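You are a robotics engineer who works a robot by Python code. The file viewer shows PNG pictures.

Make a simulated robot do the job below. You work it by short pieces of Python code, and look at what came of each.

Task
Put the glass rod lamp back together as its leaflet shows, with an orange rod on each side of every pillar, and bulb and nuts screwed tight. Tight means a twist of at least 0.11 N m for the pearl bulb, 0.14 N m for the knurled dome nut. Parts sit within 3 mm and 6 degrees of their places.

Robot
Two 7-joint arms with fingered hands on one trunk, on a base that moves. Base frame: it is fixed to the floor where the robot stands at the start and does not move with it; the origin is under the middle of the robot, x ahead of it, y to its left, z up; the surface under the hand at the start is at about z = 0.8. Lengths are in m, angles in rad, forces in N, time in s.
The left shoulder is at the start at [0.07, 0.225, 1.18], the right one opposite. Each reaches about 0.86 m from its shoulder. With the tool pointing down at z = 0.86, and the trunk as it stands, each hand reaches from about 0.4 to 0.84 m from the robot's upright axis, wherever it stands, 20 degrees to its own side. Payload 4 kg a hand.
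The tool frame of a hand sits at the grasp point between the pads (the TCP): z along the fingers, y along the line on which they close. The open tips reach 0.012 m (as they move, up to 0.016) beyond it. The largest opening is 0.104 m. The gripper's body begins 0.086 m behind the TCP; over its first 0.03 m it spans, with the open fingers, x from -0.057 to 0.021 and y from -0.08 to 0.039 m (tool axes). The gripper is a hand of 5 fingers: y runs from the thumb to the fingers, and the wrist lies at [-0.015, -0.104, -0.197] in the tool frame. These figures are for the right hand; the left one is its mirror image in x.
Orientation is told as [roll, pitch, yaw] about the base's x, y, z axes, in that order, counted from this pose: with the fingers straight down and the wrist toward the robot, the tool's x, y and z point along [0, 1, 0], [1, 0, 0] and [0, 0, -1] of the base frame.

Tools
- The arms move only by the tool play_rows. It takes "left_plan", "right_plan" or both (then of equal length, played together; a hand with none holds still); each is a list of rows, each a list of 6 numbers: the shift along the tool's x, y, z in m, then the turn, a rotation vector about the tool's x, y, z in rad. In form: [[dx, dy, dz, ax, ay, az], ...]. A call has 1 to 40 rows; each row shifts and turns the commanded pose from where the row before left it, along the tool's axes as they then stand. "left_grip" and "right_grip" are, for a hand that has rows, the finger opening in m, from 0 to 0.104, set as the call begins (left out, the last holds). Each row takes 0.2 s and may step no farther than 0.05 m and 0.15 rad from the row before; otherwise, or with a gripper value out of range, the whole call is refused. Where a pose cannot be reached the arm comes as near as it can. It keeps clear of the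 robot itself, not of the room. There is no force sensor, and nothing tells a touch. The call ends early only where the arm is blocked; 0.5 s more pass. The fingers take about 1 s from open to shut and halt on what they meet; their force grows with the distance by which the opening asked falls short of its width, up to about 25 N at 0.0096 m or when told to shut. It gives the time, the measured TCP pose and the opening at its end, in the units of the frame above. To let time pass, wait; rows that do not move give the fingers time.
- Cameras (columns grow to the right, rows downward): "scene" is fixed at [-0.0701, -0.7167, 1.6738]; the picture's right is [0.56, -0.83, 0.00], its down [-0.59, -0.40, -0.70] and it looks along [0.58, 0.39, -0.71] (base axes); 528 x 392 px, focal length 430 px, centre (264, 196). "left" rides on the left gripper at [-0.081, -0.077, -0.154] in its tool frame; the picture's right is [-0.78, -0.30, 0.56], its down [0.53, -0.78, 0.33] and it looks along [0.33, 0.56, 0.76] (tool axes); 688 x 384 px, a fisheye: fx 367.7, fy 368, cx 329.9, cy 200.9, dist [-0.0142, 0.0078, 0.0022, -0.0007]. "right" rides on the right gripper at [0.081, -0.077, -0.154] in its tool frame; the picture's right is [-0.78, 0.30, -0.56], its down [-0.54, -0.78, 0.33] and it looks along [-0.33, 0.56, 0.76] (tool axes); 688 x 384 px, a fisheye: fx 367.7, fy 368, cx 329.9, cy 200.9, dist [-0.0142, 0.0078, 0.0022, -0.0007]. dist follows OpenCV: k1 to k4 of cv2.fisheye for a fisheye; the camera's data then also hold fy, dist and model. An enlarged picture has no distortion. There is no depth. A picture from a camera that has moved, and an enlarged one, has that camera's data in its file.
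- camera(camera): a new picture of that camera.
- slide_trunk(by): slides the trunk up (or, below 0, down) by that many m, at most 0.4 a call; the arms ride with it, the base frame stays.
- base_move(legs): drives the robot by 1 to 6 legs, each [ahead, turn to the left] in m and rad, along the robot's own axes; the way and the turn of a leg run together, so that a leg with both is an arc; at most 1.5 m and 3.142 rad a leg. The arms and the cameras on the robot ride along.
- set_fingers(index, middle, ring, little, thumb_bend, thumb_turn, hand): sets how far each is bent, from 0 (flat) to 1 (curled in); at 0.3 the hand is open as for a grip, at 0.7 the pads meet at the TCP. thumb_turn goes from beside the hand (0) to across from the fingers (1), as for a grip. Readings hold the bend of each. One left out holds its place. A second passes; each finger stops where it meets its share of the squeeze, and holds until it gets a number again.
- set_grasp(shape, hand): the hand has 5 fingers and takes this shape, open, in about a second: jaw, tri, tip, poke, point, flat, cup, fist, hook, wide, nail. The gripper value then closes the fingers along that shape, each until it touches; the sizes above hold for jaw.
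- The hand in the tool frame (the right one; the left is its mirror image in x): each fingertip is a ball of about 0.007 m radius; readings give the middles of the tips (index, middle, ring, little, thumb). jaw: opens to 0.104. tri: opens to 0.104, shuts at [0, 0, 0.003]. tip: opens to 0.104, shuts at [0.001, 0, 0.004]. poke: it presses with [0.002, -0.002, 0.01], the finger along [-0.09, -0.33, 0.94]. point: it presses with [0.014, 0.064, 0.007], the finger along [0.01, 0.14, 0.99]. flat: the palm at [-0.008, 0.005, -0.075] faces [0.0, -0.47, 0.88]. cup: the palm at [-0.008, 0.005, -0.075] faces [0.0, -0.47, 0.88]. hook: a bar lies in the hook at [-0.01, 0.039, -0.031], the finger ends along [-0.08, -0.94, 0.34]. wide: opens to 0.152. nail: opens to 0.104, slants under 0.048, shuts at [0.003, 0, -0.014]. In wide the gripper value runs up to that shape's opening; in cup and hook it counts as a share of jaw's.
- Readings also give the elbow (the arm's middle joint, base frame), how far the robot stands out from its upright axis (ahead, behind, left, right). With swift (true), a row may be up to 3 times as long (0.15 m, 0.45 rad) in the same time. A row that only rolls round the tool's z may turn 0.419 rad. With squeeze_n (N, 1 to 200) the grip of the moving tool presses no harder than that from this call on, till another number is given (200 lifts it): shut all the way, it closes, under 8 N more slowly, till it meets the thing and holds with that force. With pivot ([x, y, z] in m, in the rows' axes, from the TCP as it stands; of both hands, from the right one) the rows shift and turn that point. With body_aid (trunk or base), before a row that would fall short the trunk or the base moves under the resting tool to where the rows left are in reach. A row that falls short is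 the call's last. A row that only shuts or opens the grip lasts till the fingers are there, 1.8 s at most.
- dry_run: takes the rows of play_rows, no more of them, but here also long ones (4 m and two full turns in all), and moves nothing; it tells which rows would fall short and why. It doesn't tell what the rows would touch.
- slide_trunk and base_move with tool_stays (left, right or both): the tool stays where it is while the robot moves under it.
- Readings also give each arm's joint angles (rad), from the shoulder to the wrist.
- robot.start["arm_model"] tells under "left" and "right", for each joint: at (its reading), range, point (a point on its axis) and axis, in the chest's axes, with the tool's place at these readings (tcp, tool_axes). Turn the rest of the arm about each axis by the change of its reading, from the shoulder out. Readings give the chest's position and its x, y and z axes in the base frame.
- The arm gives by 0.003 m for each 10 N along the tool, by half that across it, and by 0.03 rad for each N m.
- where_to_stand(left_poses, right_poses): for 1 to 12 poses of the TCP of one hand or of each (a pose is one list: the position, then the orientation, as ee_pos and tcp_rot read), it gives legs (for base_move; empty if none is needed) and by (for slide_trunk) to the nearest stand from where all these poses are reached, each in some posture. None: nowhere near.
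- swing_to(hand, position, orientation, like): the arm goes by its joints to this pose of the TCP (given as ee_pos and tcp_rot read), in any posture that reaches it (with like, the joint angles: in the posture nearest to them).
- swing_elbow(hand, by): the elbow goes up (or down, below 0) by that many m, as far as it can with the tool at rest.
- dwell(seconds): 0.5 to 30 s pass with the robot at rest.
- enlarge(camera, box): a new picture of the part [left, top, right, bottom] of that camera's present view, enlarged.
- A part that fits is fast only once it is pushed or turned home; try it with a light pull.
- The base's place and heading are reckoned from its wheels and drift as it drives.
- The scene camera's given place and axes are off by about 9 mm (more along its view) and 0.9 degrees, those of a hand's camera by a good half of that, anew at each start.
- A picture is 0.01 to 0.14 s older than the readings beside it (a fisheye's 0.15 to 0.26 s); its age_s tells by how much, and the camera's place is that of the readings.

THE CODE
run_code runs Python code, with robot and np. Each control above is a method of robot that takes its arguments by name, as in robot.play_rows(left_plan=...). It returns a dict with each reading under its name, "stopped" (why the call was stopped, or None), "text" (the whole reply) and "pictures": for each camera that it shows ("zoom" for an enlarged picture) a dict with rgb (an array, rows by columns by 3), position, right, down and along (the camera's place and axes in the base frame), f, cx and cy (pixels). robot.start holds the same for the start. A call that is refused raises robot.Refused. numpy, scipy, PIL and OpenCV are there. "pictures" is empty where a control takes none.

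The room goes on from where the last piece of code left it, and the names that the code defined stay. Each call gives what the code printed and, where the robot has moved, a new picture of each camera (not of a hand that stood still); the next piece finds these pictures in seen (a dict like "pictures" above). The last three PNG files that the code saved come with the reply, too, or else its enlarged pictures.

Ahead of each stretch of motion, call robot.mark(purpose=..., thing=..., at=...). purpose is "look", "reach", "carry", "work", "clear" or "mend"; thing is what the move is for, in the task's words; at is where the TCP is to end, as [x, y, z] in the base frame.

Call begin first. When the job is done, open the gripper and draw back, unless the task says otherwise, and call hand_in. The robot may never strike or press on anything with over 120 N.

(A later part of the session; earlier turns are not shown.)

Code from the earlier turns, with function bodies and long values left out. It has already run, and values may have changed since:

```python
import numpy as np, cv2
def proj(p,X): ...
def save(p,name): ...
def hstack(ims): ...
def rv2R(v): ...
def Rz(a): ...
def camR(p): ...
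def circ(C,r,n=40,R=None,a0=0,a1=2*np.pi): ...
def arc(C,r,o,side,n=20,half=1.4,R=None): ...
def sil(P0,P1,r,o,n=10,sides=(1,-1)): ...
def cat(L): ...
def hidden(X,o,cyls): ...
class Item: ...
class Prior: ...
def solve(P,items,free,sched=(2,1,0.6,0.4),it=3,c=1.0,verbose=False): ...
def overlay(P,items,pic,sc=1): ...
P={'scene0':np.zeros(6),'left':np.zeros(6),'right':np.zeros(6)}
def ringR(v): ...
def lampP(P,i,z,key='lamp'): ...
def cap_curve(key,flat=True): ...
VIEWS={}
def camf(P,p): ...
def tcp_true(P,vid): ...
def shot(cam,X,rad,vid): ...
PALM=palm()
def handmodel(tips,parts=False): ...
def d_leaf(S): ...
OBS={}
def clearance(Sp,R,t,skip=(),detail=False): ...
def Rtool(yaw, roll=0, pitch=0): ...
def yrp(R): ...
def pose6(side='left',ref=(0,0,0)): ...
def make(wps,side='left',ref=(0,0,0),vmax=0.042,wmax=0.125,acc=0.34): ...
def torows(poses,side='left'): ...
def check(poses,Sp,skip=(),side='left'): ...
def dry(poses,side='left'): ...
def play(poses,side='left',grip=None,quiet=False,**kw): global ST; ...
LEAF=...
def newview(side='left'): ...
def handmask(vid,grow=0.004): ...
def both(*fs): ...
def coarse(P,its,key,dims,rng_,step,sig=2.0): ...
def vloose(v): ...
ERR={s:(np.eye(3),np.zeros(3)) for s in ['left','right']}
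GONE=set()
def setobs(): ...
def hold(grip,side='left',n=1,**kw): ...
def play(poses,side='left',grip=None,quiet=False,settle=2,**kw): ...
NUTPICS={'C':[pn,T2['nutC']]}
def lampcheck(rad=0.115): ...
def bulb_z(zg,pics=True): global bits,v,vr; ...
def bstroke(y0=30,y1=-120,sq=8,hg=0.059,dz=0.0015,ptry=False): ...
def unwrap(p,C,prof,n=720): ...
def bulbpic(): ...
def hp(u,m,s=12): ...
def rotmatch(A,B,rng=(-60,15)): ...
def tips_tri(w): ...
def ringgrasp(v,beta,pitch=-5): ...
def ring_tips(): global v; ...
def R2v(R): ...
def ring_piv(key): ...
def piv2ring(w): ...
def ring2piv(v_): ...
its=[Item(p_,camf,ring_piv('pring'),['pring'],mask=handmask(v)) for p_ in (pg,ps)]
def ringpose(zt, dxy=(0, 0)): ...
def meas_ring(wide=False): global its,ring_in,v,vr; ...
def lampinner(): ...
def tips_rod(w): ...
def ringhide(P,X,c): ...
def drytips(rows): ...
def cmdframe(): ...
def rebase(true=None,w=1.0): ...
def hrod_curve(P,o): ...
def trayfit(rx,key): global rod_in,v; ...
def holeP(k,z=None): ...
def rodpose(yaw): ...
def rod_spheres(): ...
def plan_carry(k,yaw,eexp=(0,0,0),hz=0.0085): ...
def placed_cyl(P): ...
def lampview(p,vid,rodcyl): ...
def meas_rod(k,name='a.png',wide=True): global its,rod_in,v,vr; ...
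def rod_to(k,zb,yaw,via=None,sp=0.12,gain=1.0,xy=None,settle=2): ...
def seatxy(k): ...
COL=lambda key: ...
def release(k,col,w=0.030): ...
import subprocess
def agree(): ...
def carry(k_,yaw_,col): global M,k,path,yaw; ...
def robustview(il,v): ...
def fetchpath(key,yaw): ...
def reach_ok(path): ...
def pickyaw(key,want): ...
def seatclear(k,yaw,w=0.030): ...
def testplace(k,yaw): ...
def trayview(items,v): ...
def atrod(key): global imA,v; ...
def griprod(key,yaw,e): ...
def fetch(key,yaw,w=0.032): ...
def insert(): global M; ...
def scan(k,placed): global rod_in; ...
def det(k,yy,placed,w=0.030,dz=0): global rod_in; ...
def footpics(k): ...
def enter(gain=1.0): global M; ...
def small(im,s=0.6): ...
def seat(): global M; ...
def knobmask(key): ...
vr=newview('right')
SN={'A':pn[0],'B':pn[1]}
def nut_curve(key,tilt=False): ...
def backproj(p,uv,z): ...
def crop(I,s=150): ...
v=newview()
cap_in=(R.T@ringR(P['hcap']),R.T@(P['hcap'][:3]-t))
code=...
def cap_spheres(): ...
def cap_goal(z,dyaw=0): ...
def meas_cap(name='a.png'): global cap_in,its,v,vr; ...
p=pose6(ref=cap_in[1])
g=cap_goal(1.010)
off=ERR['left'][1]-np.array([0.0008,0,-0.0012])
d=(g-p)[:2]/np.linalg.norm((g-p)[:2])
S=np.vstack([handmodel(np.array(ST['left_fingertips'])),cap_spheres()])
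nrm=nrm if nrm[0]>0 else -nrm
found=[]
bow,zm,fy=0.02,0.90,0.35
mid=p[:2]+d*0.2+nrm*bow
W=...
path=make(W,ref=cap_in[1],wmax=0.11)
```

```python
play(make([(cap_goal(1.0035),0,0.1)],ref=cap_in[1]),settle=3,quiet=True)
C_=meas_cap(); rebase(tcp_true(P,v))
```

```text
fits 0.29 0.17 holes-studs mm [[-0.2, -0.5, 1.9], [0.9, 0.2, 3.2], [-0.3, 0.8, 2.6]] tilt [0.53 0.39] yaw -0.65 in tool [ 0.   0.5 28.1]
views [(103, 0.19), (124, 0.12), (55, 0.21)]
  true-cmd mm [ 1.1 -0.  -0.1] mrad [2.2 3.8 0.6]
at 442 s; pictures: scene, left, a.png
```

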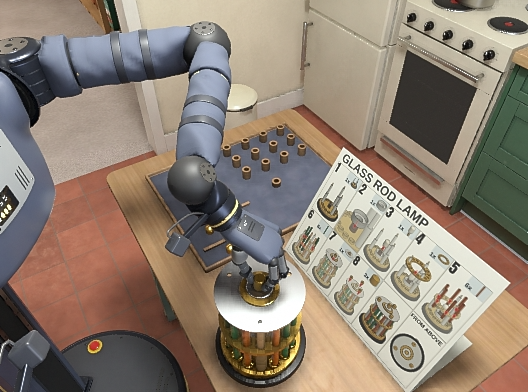

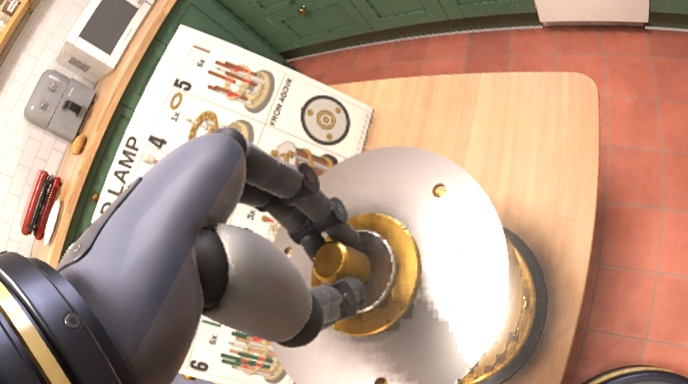

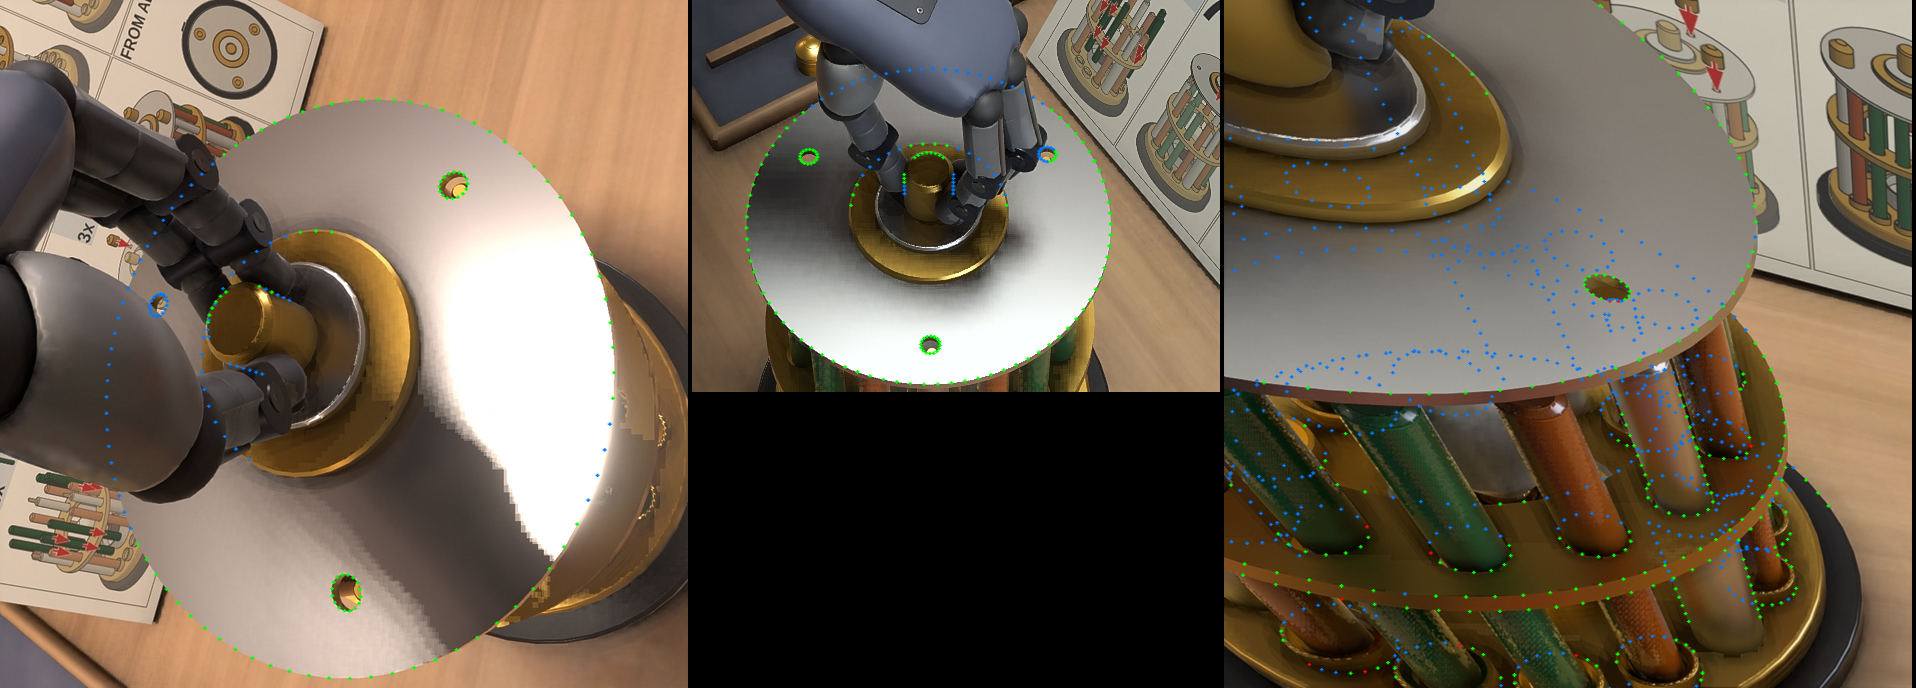

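```python
play(make([(cap_goal(0.9955),0,0.08)],ref=cap_in[1]),settle=2,quiet=True)
C_=meas_cap(); rebase(tcp_true(P,v)); _=lampcheck()
```

```text
fits 0.30 0.18 holes-studs mm [[-0.1, 1.3, -4.9], [0.1, 1.3, -5.2], [-0.1, 1.5, -5.0]] tilt [-0.19 -0.06] yaw -0.12 in tool [-0.   0.5 28.1]
views [(102, 0.25), (123, 0.15), (56, 0.21)]
  true-cmd mm [1.1 1.6 0.5] mrad [-2.2  1.7 -2.3]
lamp shift mm/mrad [-0.12  0.02  0.3 ] med 0.47
at 443 s; pictures: scene, left, a.png
```

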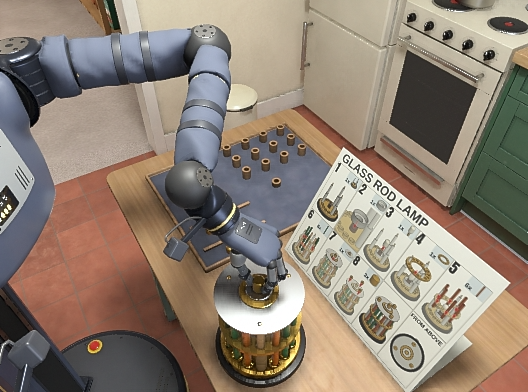

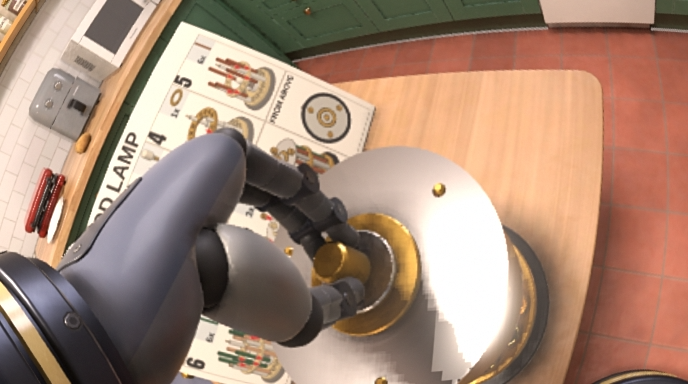

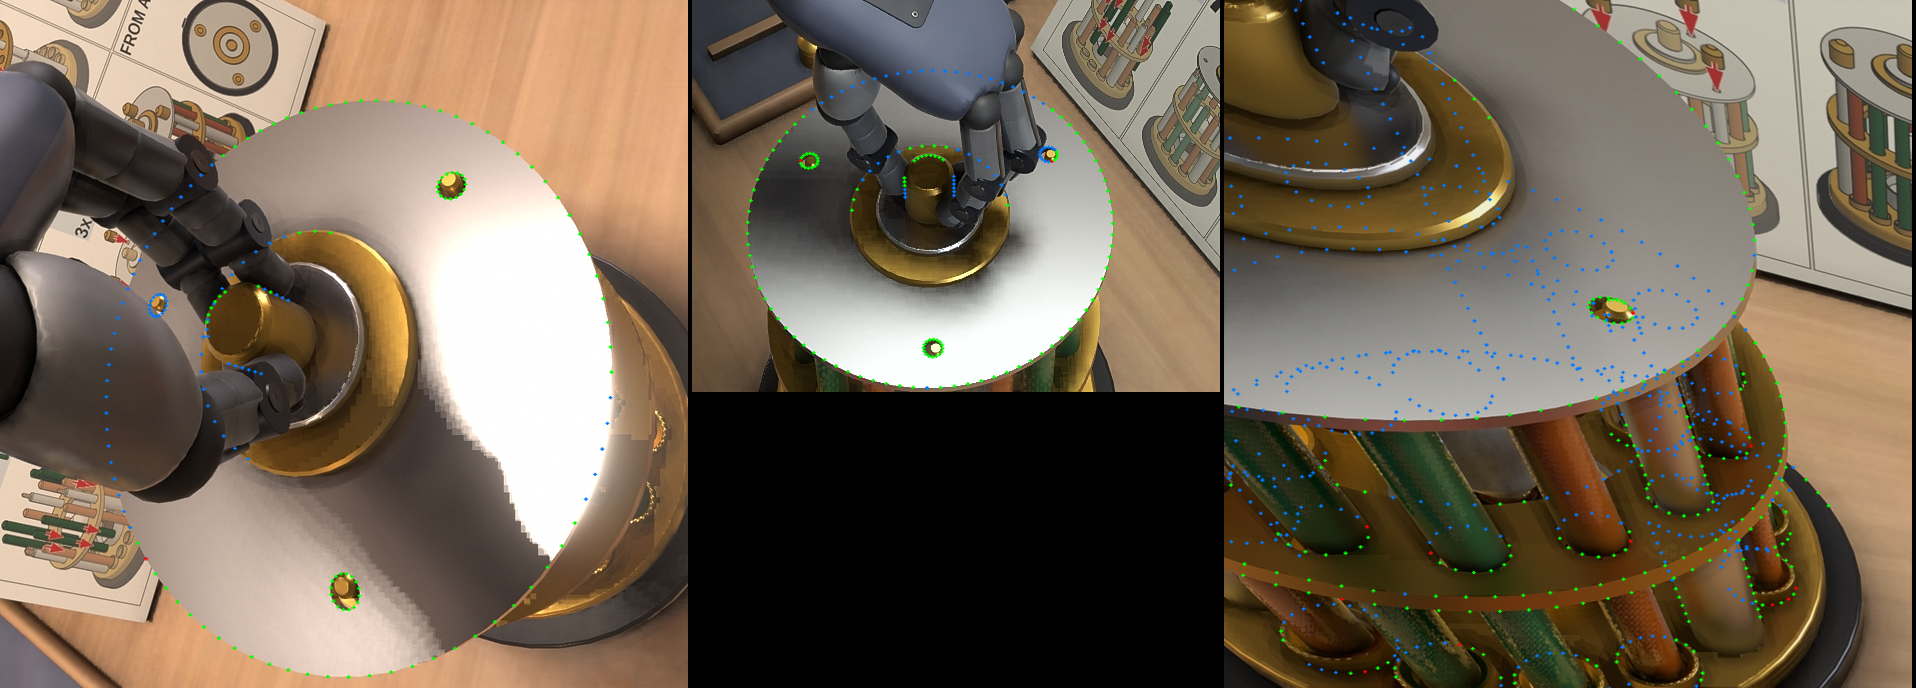

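```python
g=cap_goal(0.9830); p=pose6(ref=cap_in[1]); g[:2]=p[:2]+0.7*(g[:2]-p[:2])
play(make([(g,0,0.1)],ref=cap_in[1]),settle=2,quiet=True)
C_=meas_cap(); rebase(tcp_true(P,v)); _=lampcheck(); print(P['hcap'])
```

```text
fits 0.29 0.22 holes-studs mm [[-0.7, -0.3, -15.6], [-0.8, -0.4, -15.3], [-0.7, -0.4, -15.5]] tilt [0.13 0.1 ] yaw 0.03 in tool [ 0.   0.5 27.8]
views [(100, 0.28), (123, 0.23), (58, 0.18)]
  true-cmd mm [0.2 0.8 2.5] mrad [-5.1  0.3  4.8]
lamp shift mm/mrad [ 0.03 -0.01 -1.37] med 0.44
[ 0.2917 -0.4763  0.9855  0.0023  0.0018 -0.43  ]
at 444 s; pictures: scene, left, a.png
```

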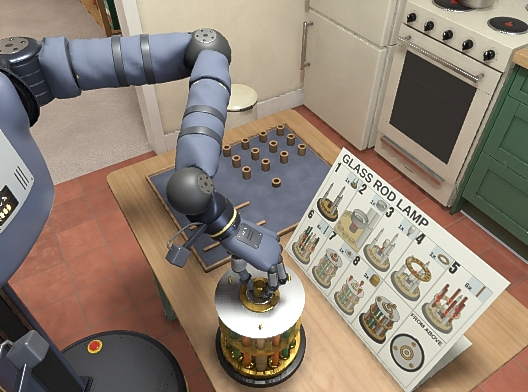

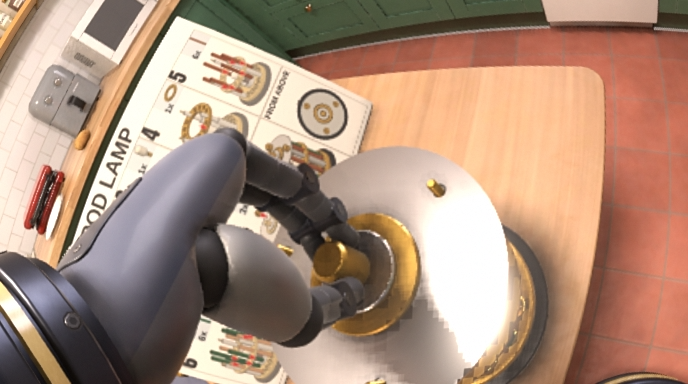

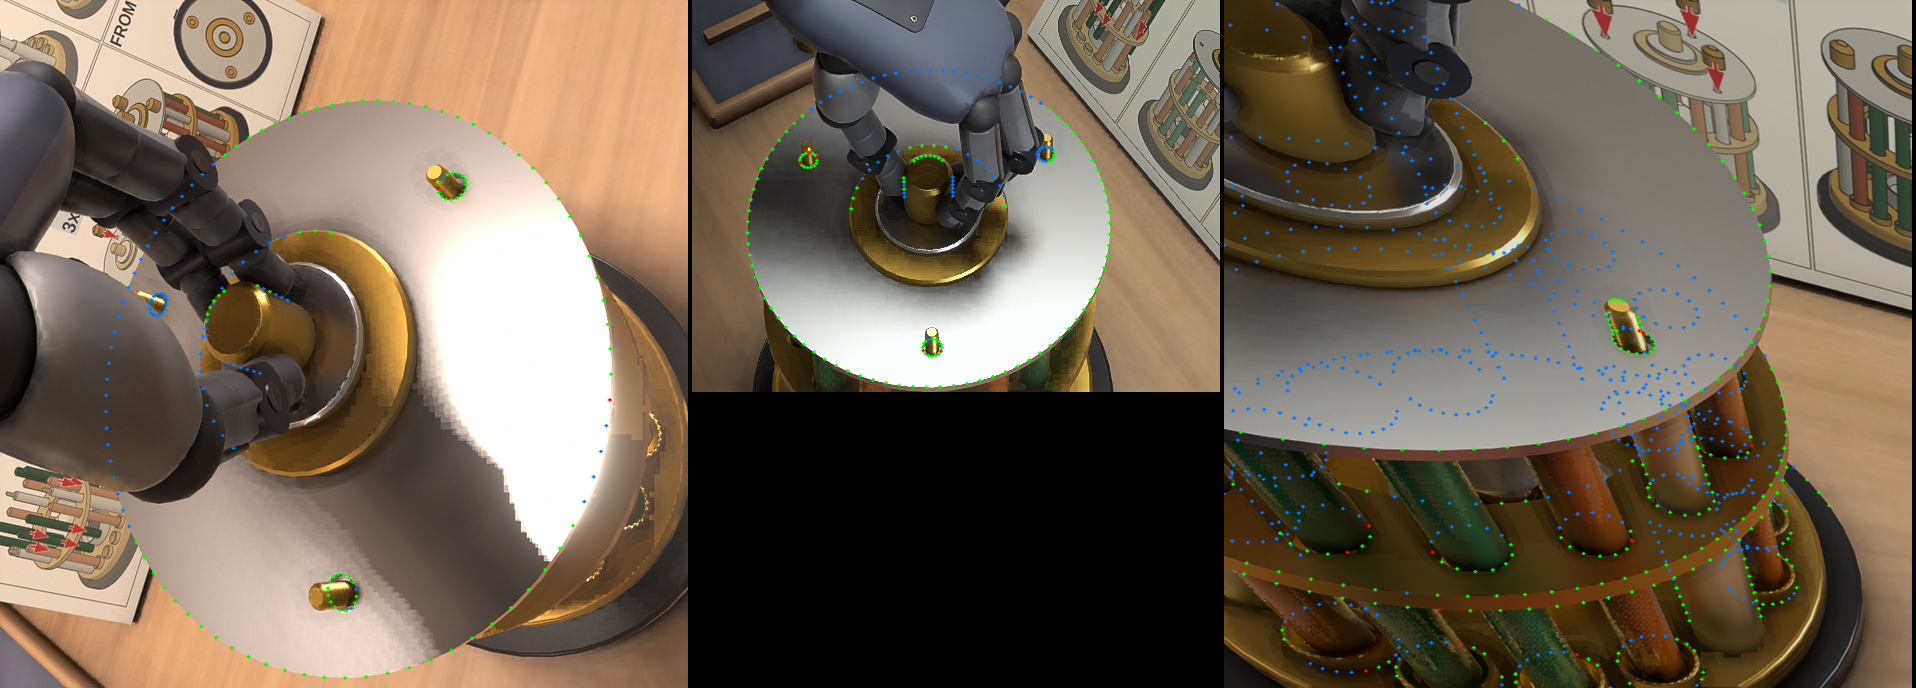

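```python
pc=NUTPICS['C'][0]
a=backproj(pc,(99,65),0.8055); b=backproj(pc,(686,455),0.8055); c_=backproj(pc,(0,165),0.8055)
u=(a-b)[:2]/np.linalg.norm((a-b)[:2]); n_=np.array([-u[1],u[0]]); print('corner',a,'dir',np.degrees(np.arctan2(u[1],u[0])),'other edge',np.degrees(np.arctan2(*(c_-a)[1::-1])),P['hold'])
ut=np.array([np.cos(np.radians(-24.3)),np.sin(np.radians(-24.3))]); nt=np.array([-ut[1],ut[0]])
for q in 'ABC': print(q,'along',((P['nut'+q]-a[:2])@ut).round(4),'from rim',((P['nut'+q]-a[:2])@nt).round(4))
print(LEAF)
ps=shot('scene',(0.47,-0.26,0.81),0.075,None); im=cv2.resize(ps['rgb'],None,fx=2,fy=2,interpolation=cv2.INTER_CUBIC); c=camf(P,ps)
def line(im,c,p0,p1,col,s=2):
    for u_ in proj(c,np.linspace(p0,p1,60)):
        if abs(u_).max()<3000: cv2.circle(im,tuple(int(q) for q in np.round((u_+0.5)*s-0.5)),1,col,-1)
T=lambda s,t,z:np.r_[a[:2]+s*ut+t*nt,z]
line(im,c,T(-0.40,0,0.8055),T(-0.2,0,0.8055),(0,255,0)); line(im,c,T(-0.40,0,0.8175),T(-0.2,0,0.8175),(255,0,0))
pB=NUTPICS['B'][0]; imB=pB['rgb'].copy(); cB=camf(P,pB); line(imB,cB,T(-0.38,0,0.8055),T(-0.3,0,0.8055),(0,255,0),1); line(imB,cB,T(-0.38,0,0.8175),T(-0.3,0,0.8175),(255,0,0),1)
save(hstack([im,imB]),'a.png')
```

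```text
corner [ 0.8132 -0.4621  0.8055] dir -24.101532923275975 other edge 61.55683250696127 [0.0126 0.8352 0.8055]
A along -0.4229 from rim 0.0989
B along -0.4078 from rim 0.015
C along -0.0794 from rim 0.0146
{'A': array([ 0.5352, -0.3823,  0.797 ]), 'e': array([-0.4041, -0.9147,  0.    ]), 'n': array([ 0.9147, -0.4041,  0.    ]), 'L': np.float64(0.4435613976953192), 'dep': np.float64(0.29918870218860943), 'H': np.float64(0.26793406318200597)}
at 444 s; pictures: a.png
```

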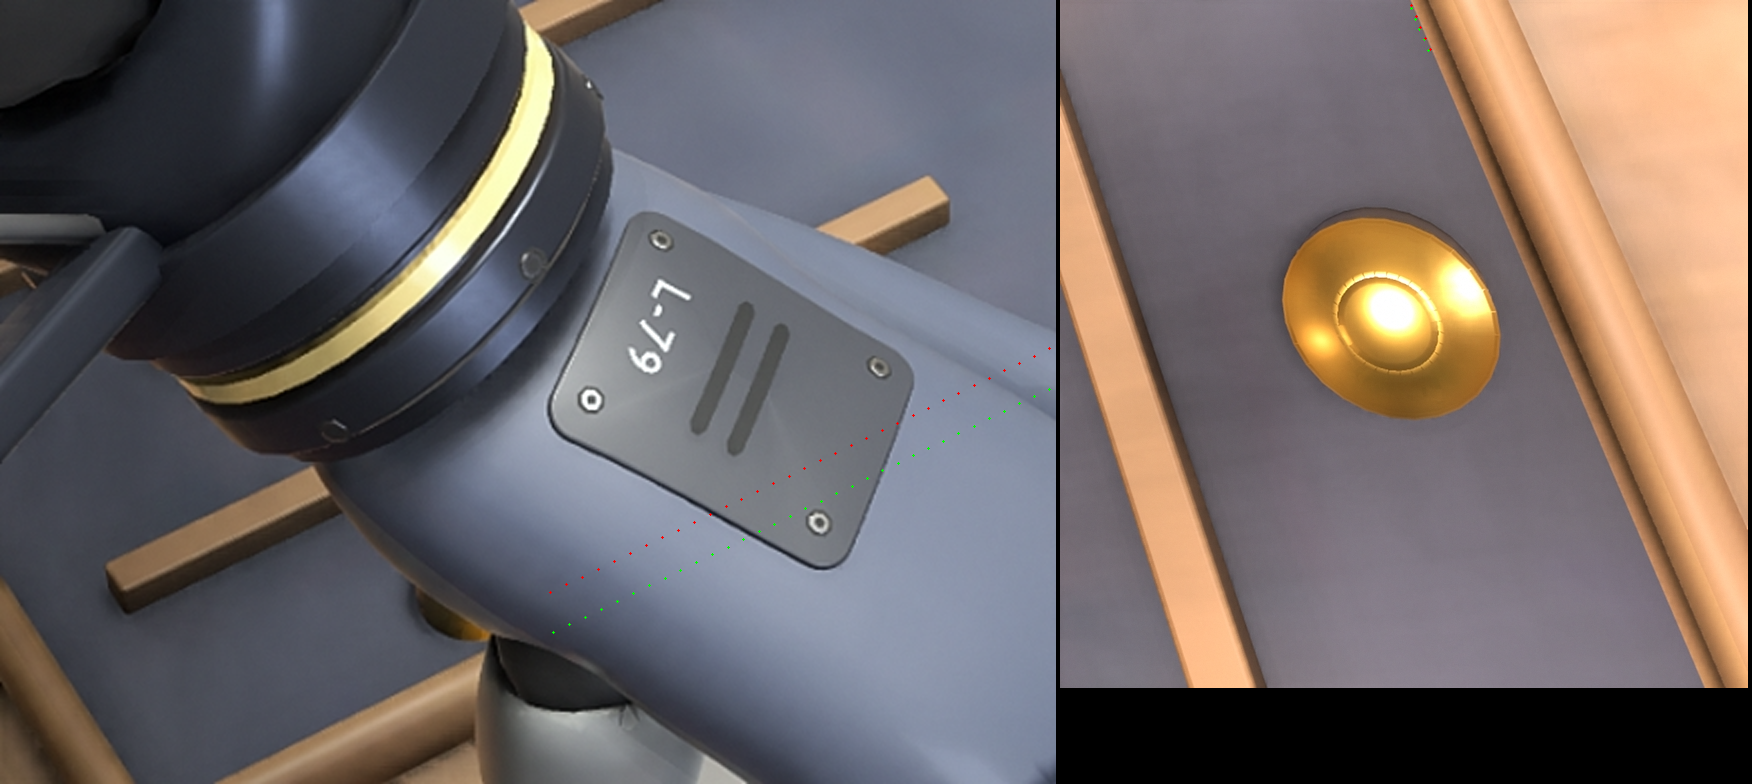

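```python
def plane_hit(p,uv,tval):
    c=camf(P,p); d=camR(c)@np.array([(uv[0]-c['cx'])/c['f'],(uv[1]-c['cy'])/c['f'],1]); s=(tval-(c['position'][:2]-a[:2])@nt)/(d[:2]@nt); return c['position']+s*d
TA=a.copy()
for tv in (0,-0.002,-0.004): print('rim top z',tv,plane_hit(SN['B'],(185,391),tv)[2].round(4),plane_hit(SN['B'],(527,222),tv)[2].round(4))
for q in 'AB':
    uv={'A':[(2,253),(526,22)],'B':[(2,231),(490,2)]}[q]; top={'A':[(2,223),(500,2)],'B':[(2,197),(430,2)]}[q]
    tb=[(backproj(SN[q],u_,0.8055)[:2]-a[:2])@nt for u_ in uv]; print(q,'batten near face t',np.round(tb,4),'top z',[plane_hit(SN[q],u_,np.mean(tb))[2].round(4) for u_ in top])
print(PALM.round(3)); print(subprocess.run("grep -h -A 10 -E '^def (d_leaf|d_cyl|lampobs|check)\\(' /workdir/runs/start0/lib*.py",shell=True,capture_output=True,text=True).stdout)
```

```text
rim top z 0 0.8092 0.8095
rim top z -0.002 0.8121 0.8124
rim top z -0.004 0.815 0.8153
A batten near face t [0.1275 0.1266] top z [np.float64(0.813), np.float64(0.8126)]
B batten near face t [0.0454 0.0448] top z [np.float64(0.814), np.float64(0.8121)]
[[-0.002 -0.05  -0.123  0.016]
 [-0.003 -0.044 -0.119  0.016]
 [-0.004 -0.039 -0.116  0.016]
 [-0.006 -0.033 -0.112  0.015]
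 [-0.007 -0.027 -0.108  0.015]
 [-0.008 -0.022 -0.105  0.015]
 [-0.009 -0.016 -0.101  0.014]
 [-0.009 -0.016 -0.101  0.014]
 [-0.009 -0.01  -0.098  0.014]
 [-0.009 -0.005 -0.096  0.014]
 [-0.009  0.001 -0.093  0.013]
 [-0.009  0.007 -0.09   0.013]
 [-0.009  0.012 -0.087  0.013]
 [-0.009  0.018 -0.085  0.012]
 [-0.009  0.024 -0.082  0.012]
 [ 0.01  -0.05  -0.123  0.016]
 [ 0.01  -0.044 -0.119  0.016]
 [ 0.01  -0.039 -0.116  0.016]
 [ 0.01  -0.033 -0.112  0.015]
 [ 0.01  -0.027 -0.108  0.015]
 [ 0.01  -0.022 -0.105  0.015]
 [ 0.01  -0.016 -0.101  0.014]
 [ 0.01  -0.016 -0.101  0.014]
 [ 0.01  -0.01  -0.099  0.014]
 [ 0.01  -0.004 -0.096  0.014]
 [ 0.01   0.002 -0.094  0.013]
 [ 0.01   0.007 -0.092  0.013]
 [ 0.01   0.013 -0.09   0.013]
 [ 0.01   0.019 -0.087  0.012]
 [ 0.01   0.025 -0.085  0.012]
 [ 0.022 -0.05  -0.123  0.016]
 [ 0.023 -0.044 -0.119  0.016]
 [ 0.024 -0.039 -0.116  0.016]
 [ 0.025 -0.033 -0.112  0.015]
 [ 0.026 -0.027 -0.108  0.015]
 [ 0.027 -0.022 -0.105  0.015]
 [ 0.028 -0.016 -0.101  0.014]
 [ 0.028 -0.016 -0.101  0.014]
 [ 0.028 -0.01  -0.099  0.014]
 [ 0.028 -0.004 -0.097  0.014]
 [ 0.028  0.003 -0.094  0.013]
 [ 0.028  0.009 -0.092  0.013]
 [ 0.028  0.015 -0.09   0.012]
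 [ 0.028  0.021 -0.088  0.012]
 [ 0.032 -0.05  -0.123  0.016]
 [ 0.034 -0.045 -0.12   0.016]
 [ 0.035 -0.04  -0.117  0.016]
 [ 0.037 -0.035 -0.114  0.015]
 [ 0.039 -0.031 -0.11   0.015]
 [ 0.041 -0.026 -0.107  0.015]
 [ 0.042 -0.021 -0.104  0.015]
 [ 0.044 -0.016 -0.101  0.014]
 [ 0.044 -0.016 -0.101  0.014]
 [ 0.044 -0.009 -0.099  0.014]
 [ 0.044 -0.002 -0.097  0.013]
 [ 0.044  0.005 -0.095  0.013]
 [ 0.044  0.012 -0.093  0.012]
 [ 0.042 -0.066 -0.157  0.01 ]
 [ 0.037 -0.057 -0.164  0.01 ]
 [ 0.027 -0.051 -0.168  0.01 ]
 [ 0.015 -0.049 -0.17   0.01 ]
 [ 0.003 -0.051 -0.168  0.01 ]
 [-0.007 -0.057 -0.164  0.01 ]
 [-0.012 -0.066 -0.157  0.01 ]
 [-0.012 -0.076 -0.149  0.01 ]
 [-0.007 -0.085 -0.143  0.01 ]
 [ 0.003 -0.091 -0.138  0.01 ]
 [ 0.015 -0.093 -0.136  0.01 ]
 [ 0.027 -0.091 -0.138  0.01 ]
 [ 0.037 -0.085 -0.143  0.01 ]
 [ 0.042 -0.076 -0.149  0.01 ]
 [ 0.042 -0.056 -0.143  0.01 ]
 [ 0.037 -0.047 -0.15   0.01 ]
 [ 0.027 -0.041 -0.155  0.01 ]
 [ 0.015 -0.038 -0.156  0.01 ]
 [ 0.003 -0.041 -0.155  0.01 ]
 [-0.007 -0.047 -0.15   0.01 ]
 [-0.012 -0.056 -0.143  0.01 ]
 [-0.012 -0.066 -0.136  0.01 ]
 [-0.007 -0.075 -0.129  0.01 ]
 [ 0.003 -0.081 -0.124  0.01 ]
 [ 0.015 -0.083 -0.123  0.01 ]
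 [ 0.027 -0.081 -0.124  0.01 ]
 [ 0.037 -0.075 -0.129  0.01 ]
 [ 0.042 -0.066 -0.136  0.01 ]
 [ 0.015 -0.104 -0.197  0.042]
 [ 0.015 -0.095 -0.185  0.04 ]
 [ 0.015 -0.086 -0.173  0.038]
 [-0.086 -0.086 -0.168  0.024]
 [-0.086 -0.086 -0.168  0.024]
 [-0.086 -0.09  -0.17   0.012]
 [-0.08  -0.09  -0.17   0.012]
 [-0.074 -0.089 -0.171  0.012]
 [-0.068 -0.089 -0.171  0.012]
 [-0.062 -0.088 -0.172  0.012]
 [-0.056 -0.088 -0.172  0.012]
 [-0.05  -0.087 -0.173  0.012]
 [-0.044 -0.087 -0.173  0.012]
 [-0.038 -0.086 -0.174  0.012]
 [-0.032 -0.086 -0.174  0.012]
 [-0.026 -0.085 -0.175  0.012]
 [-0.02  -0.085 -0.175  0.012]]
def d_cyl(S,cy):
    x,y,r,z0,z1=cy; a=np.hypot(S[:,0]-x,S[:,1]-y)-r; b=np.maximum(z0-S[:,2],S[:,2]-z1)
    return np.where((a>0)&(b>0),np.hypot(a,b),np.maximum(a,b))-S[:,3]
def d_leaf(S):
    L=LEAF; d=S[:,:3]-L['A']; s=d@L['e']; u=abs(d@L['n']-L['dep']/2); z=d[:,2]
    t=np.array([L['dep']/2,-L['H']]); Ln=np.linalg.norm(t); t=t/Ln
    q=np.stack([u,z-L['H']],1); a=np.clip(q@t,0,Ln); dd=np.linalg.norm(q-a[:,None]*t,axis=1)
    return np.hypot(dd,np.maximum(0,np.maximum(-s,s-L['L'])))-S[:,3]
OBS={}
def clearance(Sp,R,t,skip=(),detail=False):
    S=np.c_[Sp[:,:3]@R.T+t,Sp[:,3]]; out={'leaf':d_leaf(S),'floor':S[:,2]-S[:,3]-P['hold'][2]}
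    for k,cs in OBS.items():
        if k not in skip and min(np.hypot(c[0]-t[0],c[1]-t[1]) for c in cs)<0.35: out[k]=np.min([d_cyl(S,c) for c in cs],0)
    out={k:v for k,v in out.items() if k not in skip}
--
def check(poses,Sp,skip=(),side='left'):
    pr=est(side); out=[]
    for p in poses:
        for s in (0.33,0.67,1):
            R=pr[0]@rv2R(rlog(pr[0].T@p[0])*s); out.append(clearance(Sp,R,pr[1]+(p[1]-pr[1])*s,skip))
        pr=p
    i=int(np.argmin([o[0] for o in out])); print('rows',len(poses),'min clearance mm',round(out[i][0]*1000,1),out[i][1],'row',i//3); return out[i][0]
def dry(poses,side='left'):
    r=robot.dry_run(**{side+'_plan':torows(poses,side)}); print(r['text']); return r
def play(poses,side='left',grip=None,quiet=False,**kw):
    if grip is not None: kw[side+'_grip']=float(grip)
at 444 s; pictures: none, as the robot has not moved
```

```python
P['lcap']=P['hcap'].copy(); CZ=0.9855; NUTON={}
def TT(s,t): return TA[:2]+s*ut+t*nt
def obs2():
    setobs(); lampinner(); x=P['lamp'][:2]
    for q in list(OBS):
        if q.startswith('L') or q.startswith('pil') or q in('refl','bulb','nutA','nutB','nutC'): OBS.pop(q)
    OBS['lampbody']=[(*x,0.083,0.83,CZ),(*x,0.0355,0.9,CZ+0.0055),(*x,0.024,0.9,CZ+0.011)]; OBS['knob']=[(*x,0.011,0.9,CZ+0.0365)]
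    for j in (0,5,10):
        s=lampP(P,j,0)[:2]
        OBS['stud%d'%j]=[(*s,0.003,0.9,0.997)] if j not in NUTON else [(*s,0.011,0.9,NUTON[j]+0.0165),(*s,0.006,0.9,NUTON[j]+0.022)]
    for q in 'ABC':
        if 'nut'+q not in GONE: OBS['nut'+q]=[(*P['nut'+q],0.011,0.8,0.822),(*P['nut'+q],0.006,0.8,0.8275)]
    ss=np.r_[np.arange(-0.47,-0.34,0.003),np.arange(-0.14,0.0,0.003)]
    OBS['rim']=[(*TT(s,-0.005),0.005,0.8,0.8135) for s in ss]
    OBS['batten']=[(*TT(s,t),0.0035,0.8,0.813) for s in np.arange(-0.47,-0.35,0.003) for t in (0.0485,0.1305)]
obs2(); GH=0.0115; REFN=np.array([0,0.0,0.0036])
def pickcl(q,yw,ro,pi_,w,gh=GH,tipsf=tips_rod):
    R=Rtool(yw,ro,pi_); t=np.r_[P['nut'+q],0.8055+gh]-R@REFN
    return [(a_,float(b_)) for a_,b_,_ in clearance(handmodel(tipsf(w)),R,t,detail=True)[:3]]
for yw in (-24,-16,-10,-4,4): print('B',yw,pickcl('B',yw,0,0,0.030))
for yw in (-24,-10,0,10,20): print('A',yw,pickcl('A',yw,0,0,0.030))
res=[]
for yw in range(-45,5,5):
    for ro in (0,-5,-10,-15,-20,-25):
        for pi_ in (-20,-10,0,10,20):
            R=Rtool(yw,ro,pi_); t=np.r_[P['nutC'],0.8055+GH]-R@REFN; S=handmodel(tips_rod(0.030)); dl=d_leaf(np.c_[S[:,:3]@R.T+t,S[:,3]]).min()
            if dl>0.008:
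                c_=clearance(S,R,t,skip=('leaf','nutC')); res.append((round(c_[0]*1e3,1),c_[1],round(dl*1e3,1),yw,ro,pi_))
res.sort(key=lambda r:-r[0]); print(res[:25])
```

```text
B -24 [('rim', 0.4), ('floor', 4.1), ('nutB', 4.5)]
B -16 [('rim', 3.4), ('floor', 4.1), ('nutB', 4.5)]
B -10 [('rim', 3.4), ('floor', 4.1), ('nutB', 4.5)]
B -4 [('rim', 1.3), ('floor', 4.1), ('nutB', 4.5)]
B 4 [('rim', -1.0), ('floor', 4.1), ('nutB', 4.5)]
A -24 [('floor', 4.1), ('nutA', 4.5), ('batten', 12.8)]
A -10 [('floor', 4.1), ('nutA', 4.5), ('batten', 7.5)]
A 0 [('floor', 4.1), ('batten', 4.2), ('nutA', 4.5)]
A 10 [('batten', 1.9), ('floor', 4.1), ('nutA', 4.5)]
A 20 [('batten', 0.4), ('floor', 4.1), ('nutA', 4.5)]
[(np.float64(1.5), 'floor', np.float64(49.0), -45, -25, 10), (np.float64(1.5), 'floor', np.float64(51.1), -40, -25, 10), (np.float64(1.5), 'floor', np.float64(41.9), -35, -25, 10), (np.float64(1.5), 'floor', np.float64(32.2), -30, -25, 10), (np.float64(1.5), 'floor', np.float64(22.5), -25, -25, 10), (np.float64(1.5), 'floor', np.float64(12.7), -20, -25, 10), (np.float64(1.4), 'floor', np.float64(46.2), -45, -20, 10), (np.float64(1.4), 'floor', np.float64(37.7), -40, -20, 10), (np.float64(1.4), 'floor', np.float64(27.9), -35, -20, 10), (np.float64(1.4), 'floor', np.float64(18.0), -30, -20, 10), (np.float64(1.4), 'floor', np.float64(8.1), -25, -20, 10), (np.float64(1.3), 'floor', np.float64(34.8), -45, -15, 10), (np.float64(1.3), 'floor', np.float64(24.7), -40, -15, 10), (np.float64(1.3), 'floor', np.float64(14.6), -35, -15, 10), (np.float64(1.2), 'floor', np.float64(23.1), -45, -10, 10), (np.float64(1.2), 'floor', np.float64(12.8), -40, -10, 10), (np.float64(1.2), 'floor', np.float64(10.3), -25, -20, 0), (np.float64(0.7), 'rim', np.float64(12.8), -45, -5, 10), (np.float64(0.5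), 'rim', np.float64(17.9), -30, -20, 0), (np.float64(0.5), 'floor', np.float64(34.5), -30, -25, 0), (np.float64(0.5), 'floor', np.float64(27.0), -25, -25, 0), (np.float64(0.5), 'floor', np.float64(19.5), -20, -25, 0), (np.float64(0.5), 'floor', np.float64(12.3), -15, -25, 0), (np.float64(0.3), 'rim', np.float64(42.0), -35, -25, 0), (np.float64(-0.2), 'rim', np.float64(46.5), -40, -25, 0)]
at 444 s; pictures: none, as the robot has not moved
```

```python
def longpath(poses6,ref):
    out=[]
    for p_ in poses6:
        R=Rtool(*p_[3:]); out.append((R,np.array(p_[:3])-R@ref))
    return out
def firstbad(path):
    t=robot.dry_run(left_plan=torows(path))['text']
    if t.startswith('every row'): return None,''
    import re
    m=re.search(r'row (\d+)',t); return int(m.group(1)),t[t.find('(')+1:][:70]
for j in (0,5,10):
    s=lampP(P,j,1.0)
    for ro,pi_ in ((0,0),(8,0),(-8,0)):
        out=[]
        for ys in (np.arange(-70,75,5),np.arange(-75,-190,-5)):
            b,why=firstbad(longpath([(*s[:2],1.03,-70,ro,pi_)]+[(*s,y_,ro,pi_) for y_ in ys],REFN))
            out.append((int(ys[-1]),'') if b is None else (int(ys[max(b-2,0)]),why))
        print(j,ro,out)
```

```text
0 0 [(70, ''), (-125, 'row 12: joint 7 at its end (1 is at the shoulder); short by 0.001 m an')]
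0 8 [(70, ''), (-130, 'row 13: joint 7 at its end (1 is at the shoulder); short by 0.001 m an')]
0 -8 [(70, ''), (-120, 'row 11: joint 7 at its end (1 is at the shoulder); short by 0.0 m and ')]
5 0 [(70, ''), (-140, 'row 15: joint 7 at its end (1 is at the shoulder); short by 0.001 m an')]
5 8 [(70, ''), (-160, 'row 19: joint 3, 5 at its end (1 is at the shoulder); short by 0.003 m')]
5 -8 [(70, ''), (-130, 'row 13: joint 7 at its end (1 is at the shoulder); short by 0.001 m an')]
10 0 [(40, "row 24: the arm would meet the robot's body; short by 0.001 m and 0.12"), (-135, 'row 14: joint 7 at its end (1 is at the shoulder); short by 0.001 m an')]
10 8 [(25, "row 21: the arm would meet the robot's body; short by 0.0 m and 0.122 "), (-180, 'row 23: joint 3, 5 at its end (1 is at the shoulder); short by 0.002 m')]
10 -8 [(45, "row 25: the arm would meet the robot's body; short by 0.0 m and 0.07 r"), (-130, 'row 13: joint 7 at its end (1 is at the shoulder); short by 0.001 m an')]
at 444 s; pictures: scene
```

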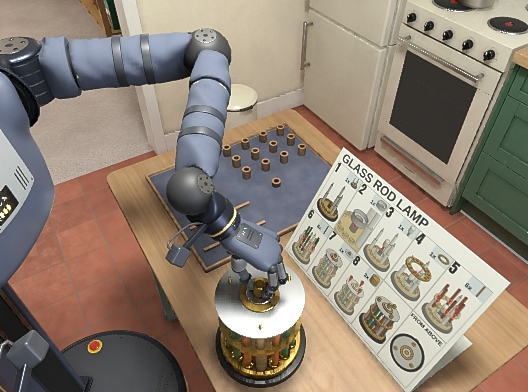

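```python
code='''
def atnut(q,ref,gh=GH):
    global v,imA
    v=newview(); X=np.r_[P['nut'+q],0.816]; pa=shot('left',X,0.035,v)
    it=[Item(pa,camf,nut_curve('nut'+q),[v],mask=handmask(v,0.0015))]
    m=trayview(it,v); R,t=tcp_true(P,v); e=np.r_[P['nut'+q],0.8055+gh]-(t+R@ref)
    ims=[overlay(P,it,pa)]
    try:
        pb=shot('scene',X,0.035,v); ib=Item(pb,camf,nut_curve('nut'+q),[v]); ib.assoc(P,0.6); ims.append(overlay(P,[ib],pb))
    except Exception: pass
    imA=hstack(ims); print('at nut',q,'fit',round(m,2),int(it[0].ok.sum()),'error in tool mm',(R.T@e*1e3).round(1),'world',(e*1e3).round(1),'view shift',((P[v]-P['left'])*1e3).round(1))
    return e,m
'''
open('/workdir/runs/start0/lib15.py','w').write(code); exec(compile(code,'/workdir/runs/start0/lib15.py','exec'))
REFN=np.array([0,0.0005,0.0036]); ELAMP=np.array([0.0007,0.0005,0.0]); ETRAY=np.array([0.0012,-0.0012,-0.0008])
def seterr(e): rebase(None); ERR['left']=(np.eye(3),np.array(e,float))
p=pose6(ref=REFN); robot.mark(purpose='clear',thing='cap',at=[float(p[0]),float(p[1]),1.05])
w=0.036; hold(w,settle=0,quiet=True); obs2(); seterr(ETRAY)
p=pose6(ref=REFN); q='A'; nx=P['nut'+q]; yw=-14
W=[((p[0],p[1],1.05,*p[3:]),0.02,0.7),((0.37,-0.35,1.05,-45,0,0),0.06,1),((*nx,0.88,yw,0,0),0.045,1),((*nx,0.8055+GH+0.002,yw,0,0),0,0.45)]
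path=make(W,ref=REFN); c=check(path,handmodel(tips_rod(w))); dry(path)
assert c>0.002 and reach_ok(path)
robot.mark(purpose='reach',thing='dome nut',at=path[-1][1].tolist())
play(path,grip=w); e,m=atnut(q,REFN); save(imA,'a.png')
```

```text
rows 17 min clearance mm 5.8 knob row 0
every row is in reach
left fingertips at the last pose, as now bent (base frame): [[0.489, -0.211, 0.82], [0.493, -0.195, 0.82], [0.466, -0.17, 0.881], [0.469, -0.159, 0.887], [0.442, -0.19, 0.821]]
t 449.5 stopped None chest [0.0522, -0.0295, 1.2814]
  left [0.4659, -0.1957, 0.822] [  0.06   0.   -14.21] w 0.0366 tri bend [0.56, 0.56, 0.95, 0.96, 0.55, 1.0] q [1.141, 0.899, -2.152, 2.189, -2.84, 1.576, -0.637] elb [0.5953, -0.0168, 1.1803]
  read-plan mm [-2.1  2.2 -0.6] mrad [ 1.  -0.2 -3.7]
at nut A fit 0.29 77 error in tool mm [-1.4  2.   0.5] world [ 1.6 -1.9 -0.5] view shift [-0.3 -0.6 -0.1  1.4 -0.9  1.1]
at 450 s; pictures: scene, left, a.png
```

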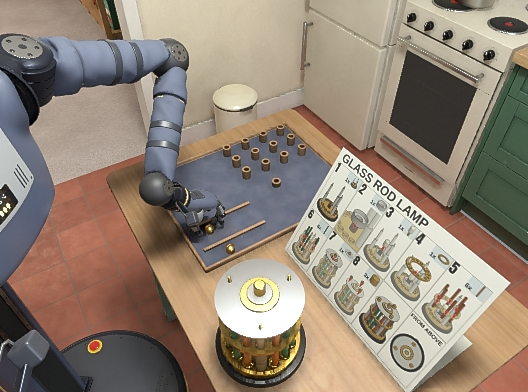

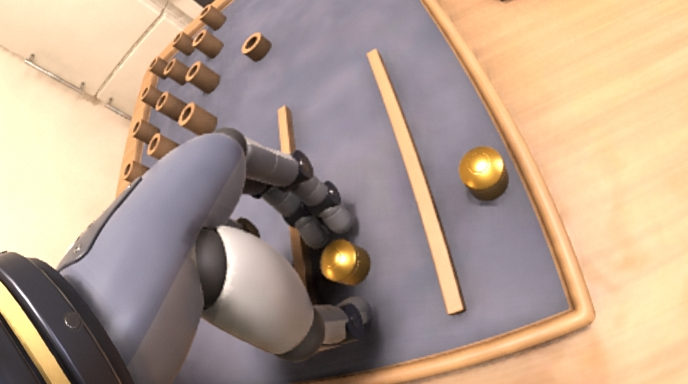

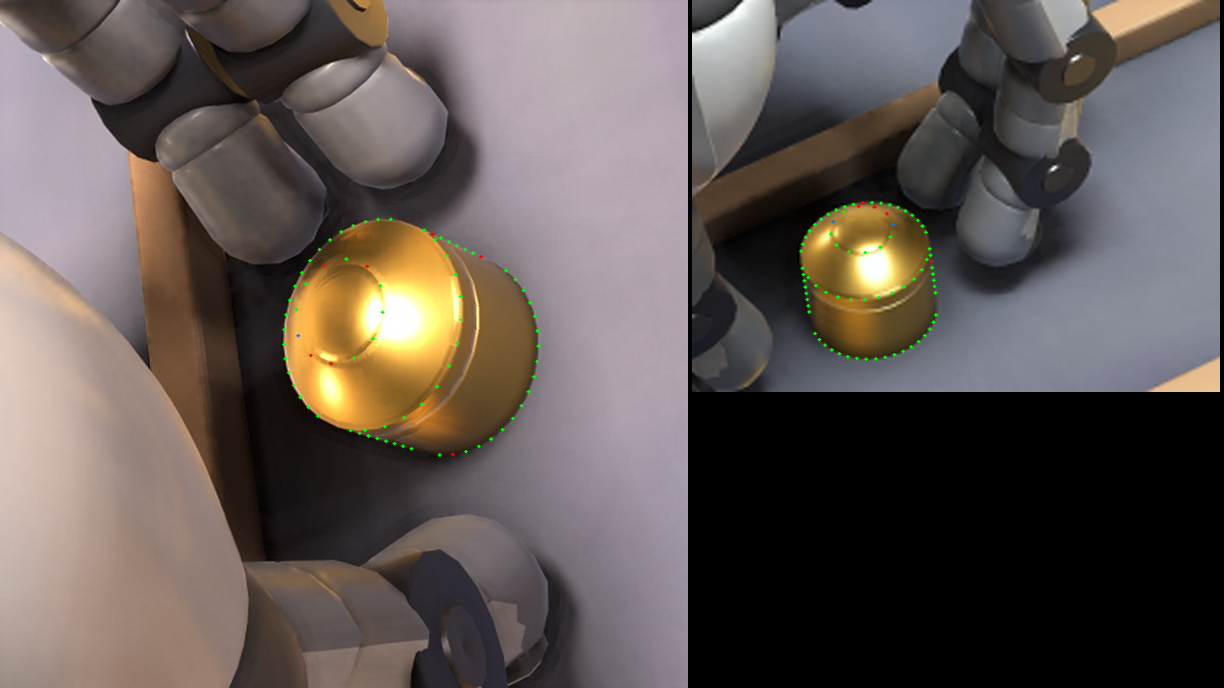

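```python
code='''
def stud_curve(P,o):
    L=[]
    for j in (0,5,10):
        if j in NUTON or j==SKIPSTUD: continue
        s=lampP(P,j,0); L+=[sil(np.r_[s[:2],0.987],np.r_[s[:2],0.9958],0.003,o,6),arc(np.r_[s[:2],0.9962],0.003,o,'far',5,1.0)]
    if not L: L=[circ(np.r_[P['lamp'][:2],0.5],0.01,3)]
    return cat(L)
def capfeat(P,o):
    v_=P['lcap']; R=ringR(v_); C=v_[:3]; Ro,rh,rg,hg,rk,hk=P['capd']; z=R[:,2]
    return cat([circ(C,Ro,110,R),arc(C+hg*z,rg,o,'far',24,1.5,R),sil(C+z*0.016,C+z*0.033,0.0103,o,6)])
def nutcyl(extra=()): return [(*lampP(P,j,0)[:2],0.0125,CZ,NUTON[j]+0.023) for j in NUTON]+list(extra)
def capitems(p,deps,extra=(),hand=True):
    hm=handmask(v,0.004) if hand else (lambda P,X,c:np.ones(len(X),bool))
    mk=lambda P,X,c:hm(P,X,c)&knobmask('lcap')(P,X,c)&~hidden(X,c['position'],nutcyl(extra))
    return [Item(p,camf,capfeat,deps+['lcap'],mask=mk),Item(p,camf,stud_curve,deps+['lamp'],mask=mk,w=2.0)]
def baseitems(p,vid,key='lamp'):
    hm=handmask(v,0.004); x=P['lamp'][:2]
    cyl=[(*x,0.085,0.979,0.988),(*x,0.082,0.908,0.919)]
    def cur(P,o):
        w=P[key]; return cat([arc(np.r_[w[:2],P['lz'][6]],P['ld'][7],o,'near',60,1.9),arc(np.r_[w[:2],P['lz'][5]],P['ld'][6],o,'near',60,1.7)])
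    return [Item(p,camf,cur,[key]+([vid] if vid else []),mask=lambda P,X,c:hm(P,X,c)&~hidden(X,c['position'],cyl))]
'''
open('/workdir/runs/start0/lib16.py','w').write(code); exec(compile(code,'/workdir/runs/start0/lib16.py','exec'))
SKIPSTUD=None; Lx=P['lamp'][:2]
vr=newview('right'); ps=shot('scene',(*Lx,0.97),0.10,None); pr=shot('right',(*Lx,0.95),0.105,vr)
capc=[(*Lx,0.085,0.979,0.988)]
ir=lampview(pr,vr,capc); coarse(P,ir,vr,[0,1],0.004,0.0004); print(solve(P,ir+vloose(vr),[vr],sched=(1.2,0.6,0.4))[1])
ic=capitems(ps,[])+capitems(pr,[vr]); c0=P['lcap'].copy()
print(solve(P,ic+ir+vloose(vr)+[Prior(lambda P:(P['lcap']-c0)/[0.002,0.002,0.002,0.01,0.01,1e-4],['lcap'])],['lcap',vr],sched=(1.5,0.8,0.4))[1],P['lcap'])
ib=baseitems(ps,None); ib[0].assoc(P,0.6)
save(hstack([cv2.resize(overlay(P,ic+ib,ps),None,fx=1.75,fy=1.75),overlay(P,ic+ir,pr)]),'b.png')
rebase(tcp_true(P,v),0.8)
play(make([((*nx,0.8055+GH,yw,0,0),0,0.1)],ref=REFN),grip=0.0,squeeze_n=10,settle=0,quiet=True)
hold(0.0,squeeze_n=10,settle=1); print(ST['left_fingertips'])
GONE.add('nutA'); v=newview(); X=np.r_[nx,0.816]; pa=shot('left',X,0.035,v); pb=shot('scene',X,0.035,v)
P['hnut']=h0=np.r_[nx,0.8055,0,0]; it=[Item(pa,camf,nut_curve('hnut',True),[v,'hnut'],mask=handmask(v,0.001)),Item(pb,camf,nut_curve('hnut',True),['hnut'],mask=handmask(v,0.001))]
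print(solve(P,it+VIEWS[v]['pri']+[Prior(lambda P:(P['hnut']-h0)/[0.003,0.003,0.0005,0.03,0.03],['hnut'])],['hnut',v],sched=(2.5,1.5,1,0.6,0.4))[1],((P['hnut']-h0)*1e3).round(1))
R,t=tcp_true(P,v); wn=P['hnut']; nut_in=(R.T@(wn[:3]-t),R.T@rv2R([wn[3],wn[4],0])[:,2]); print(nut_in); rebase((R,t))
save(hstack([overlay(P,it,pa),overlay(P,it,pb)]),'a.png')
```

```text
0.3035507114137141
0.22318500799043856 [ 0.2916 -0.4763  0.9857  0.001   0.0008 -0.43  ]
  true-cmd mm [-1.   0.4 -3. ] mrad [-0.   0.2 -2.9]
t 451.4 stopped None chest [0.0522, -0.0293, 1.2814]
  left [0.4668, -0.1976, 0.8217] [ -0.06   0.06 -13.64] w 0.0123 tri bend [0.66, 0.67, 0.98, 0.99, 0.63, 1.0] q [1.143, 0.899, -2.147, 2.18, -2.831, 1.573, -0.639] elb [0.5941, -0.0197, 1.1824]
  read-plan mm [-1.2  0.3  1.1] mrad [-0.7  1.2  6.3]
[[-0.0092, 0.0109, 0.0039], [0.0084, 0.0116, 0.0039], [0.0248, -0.0066, -0.0606], [0.0355, -0.0071, -0.0662], [-0.0003, -0.018, 0.0023]]
0.45703076423917033 [-1.1  0.3  0.8 51.7  7.3]
(array([ 0.0005, -0.0008,  0.0151]), array([-0.0503,  0.0177, -0.9986]))
  true-cmd mm [-0.3 -0.4 -0.2] mrad [-2.1  3.2  3.3]
at 451 s; pictures: scene, left, b.png, a.png
```

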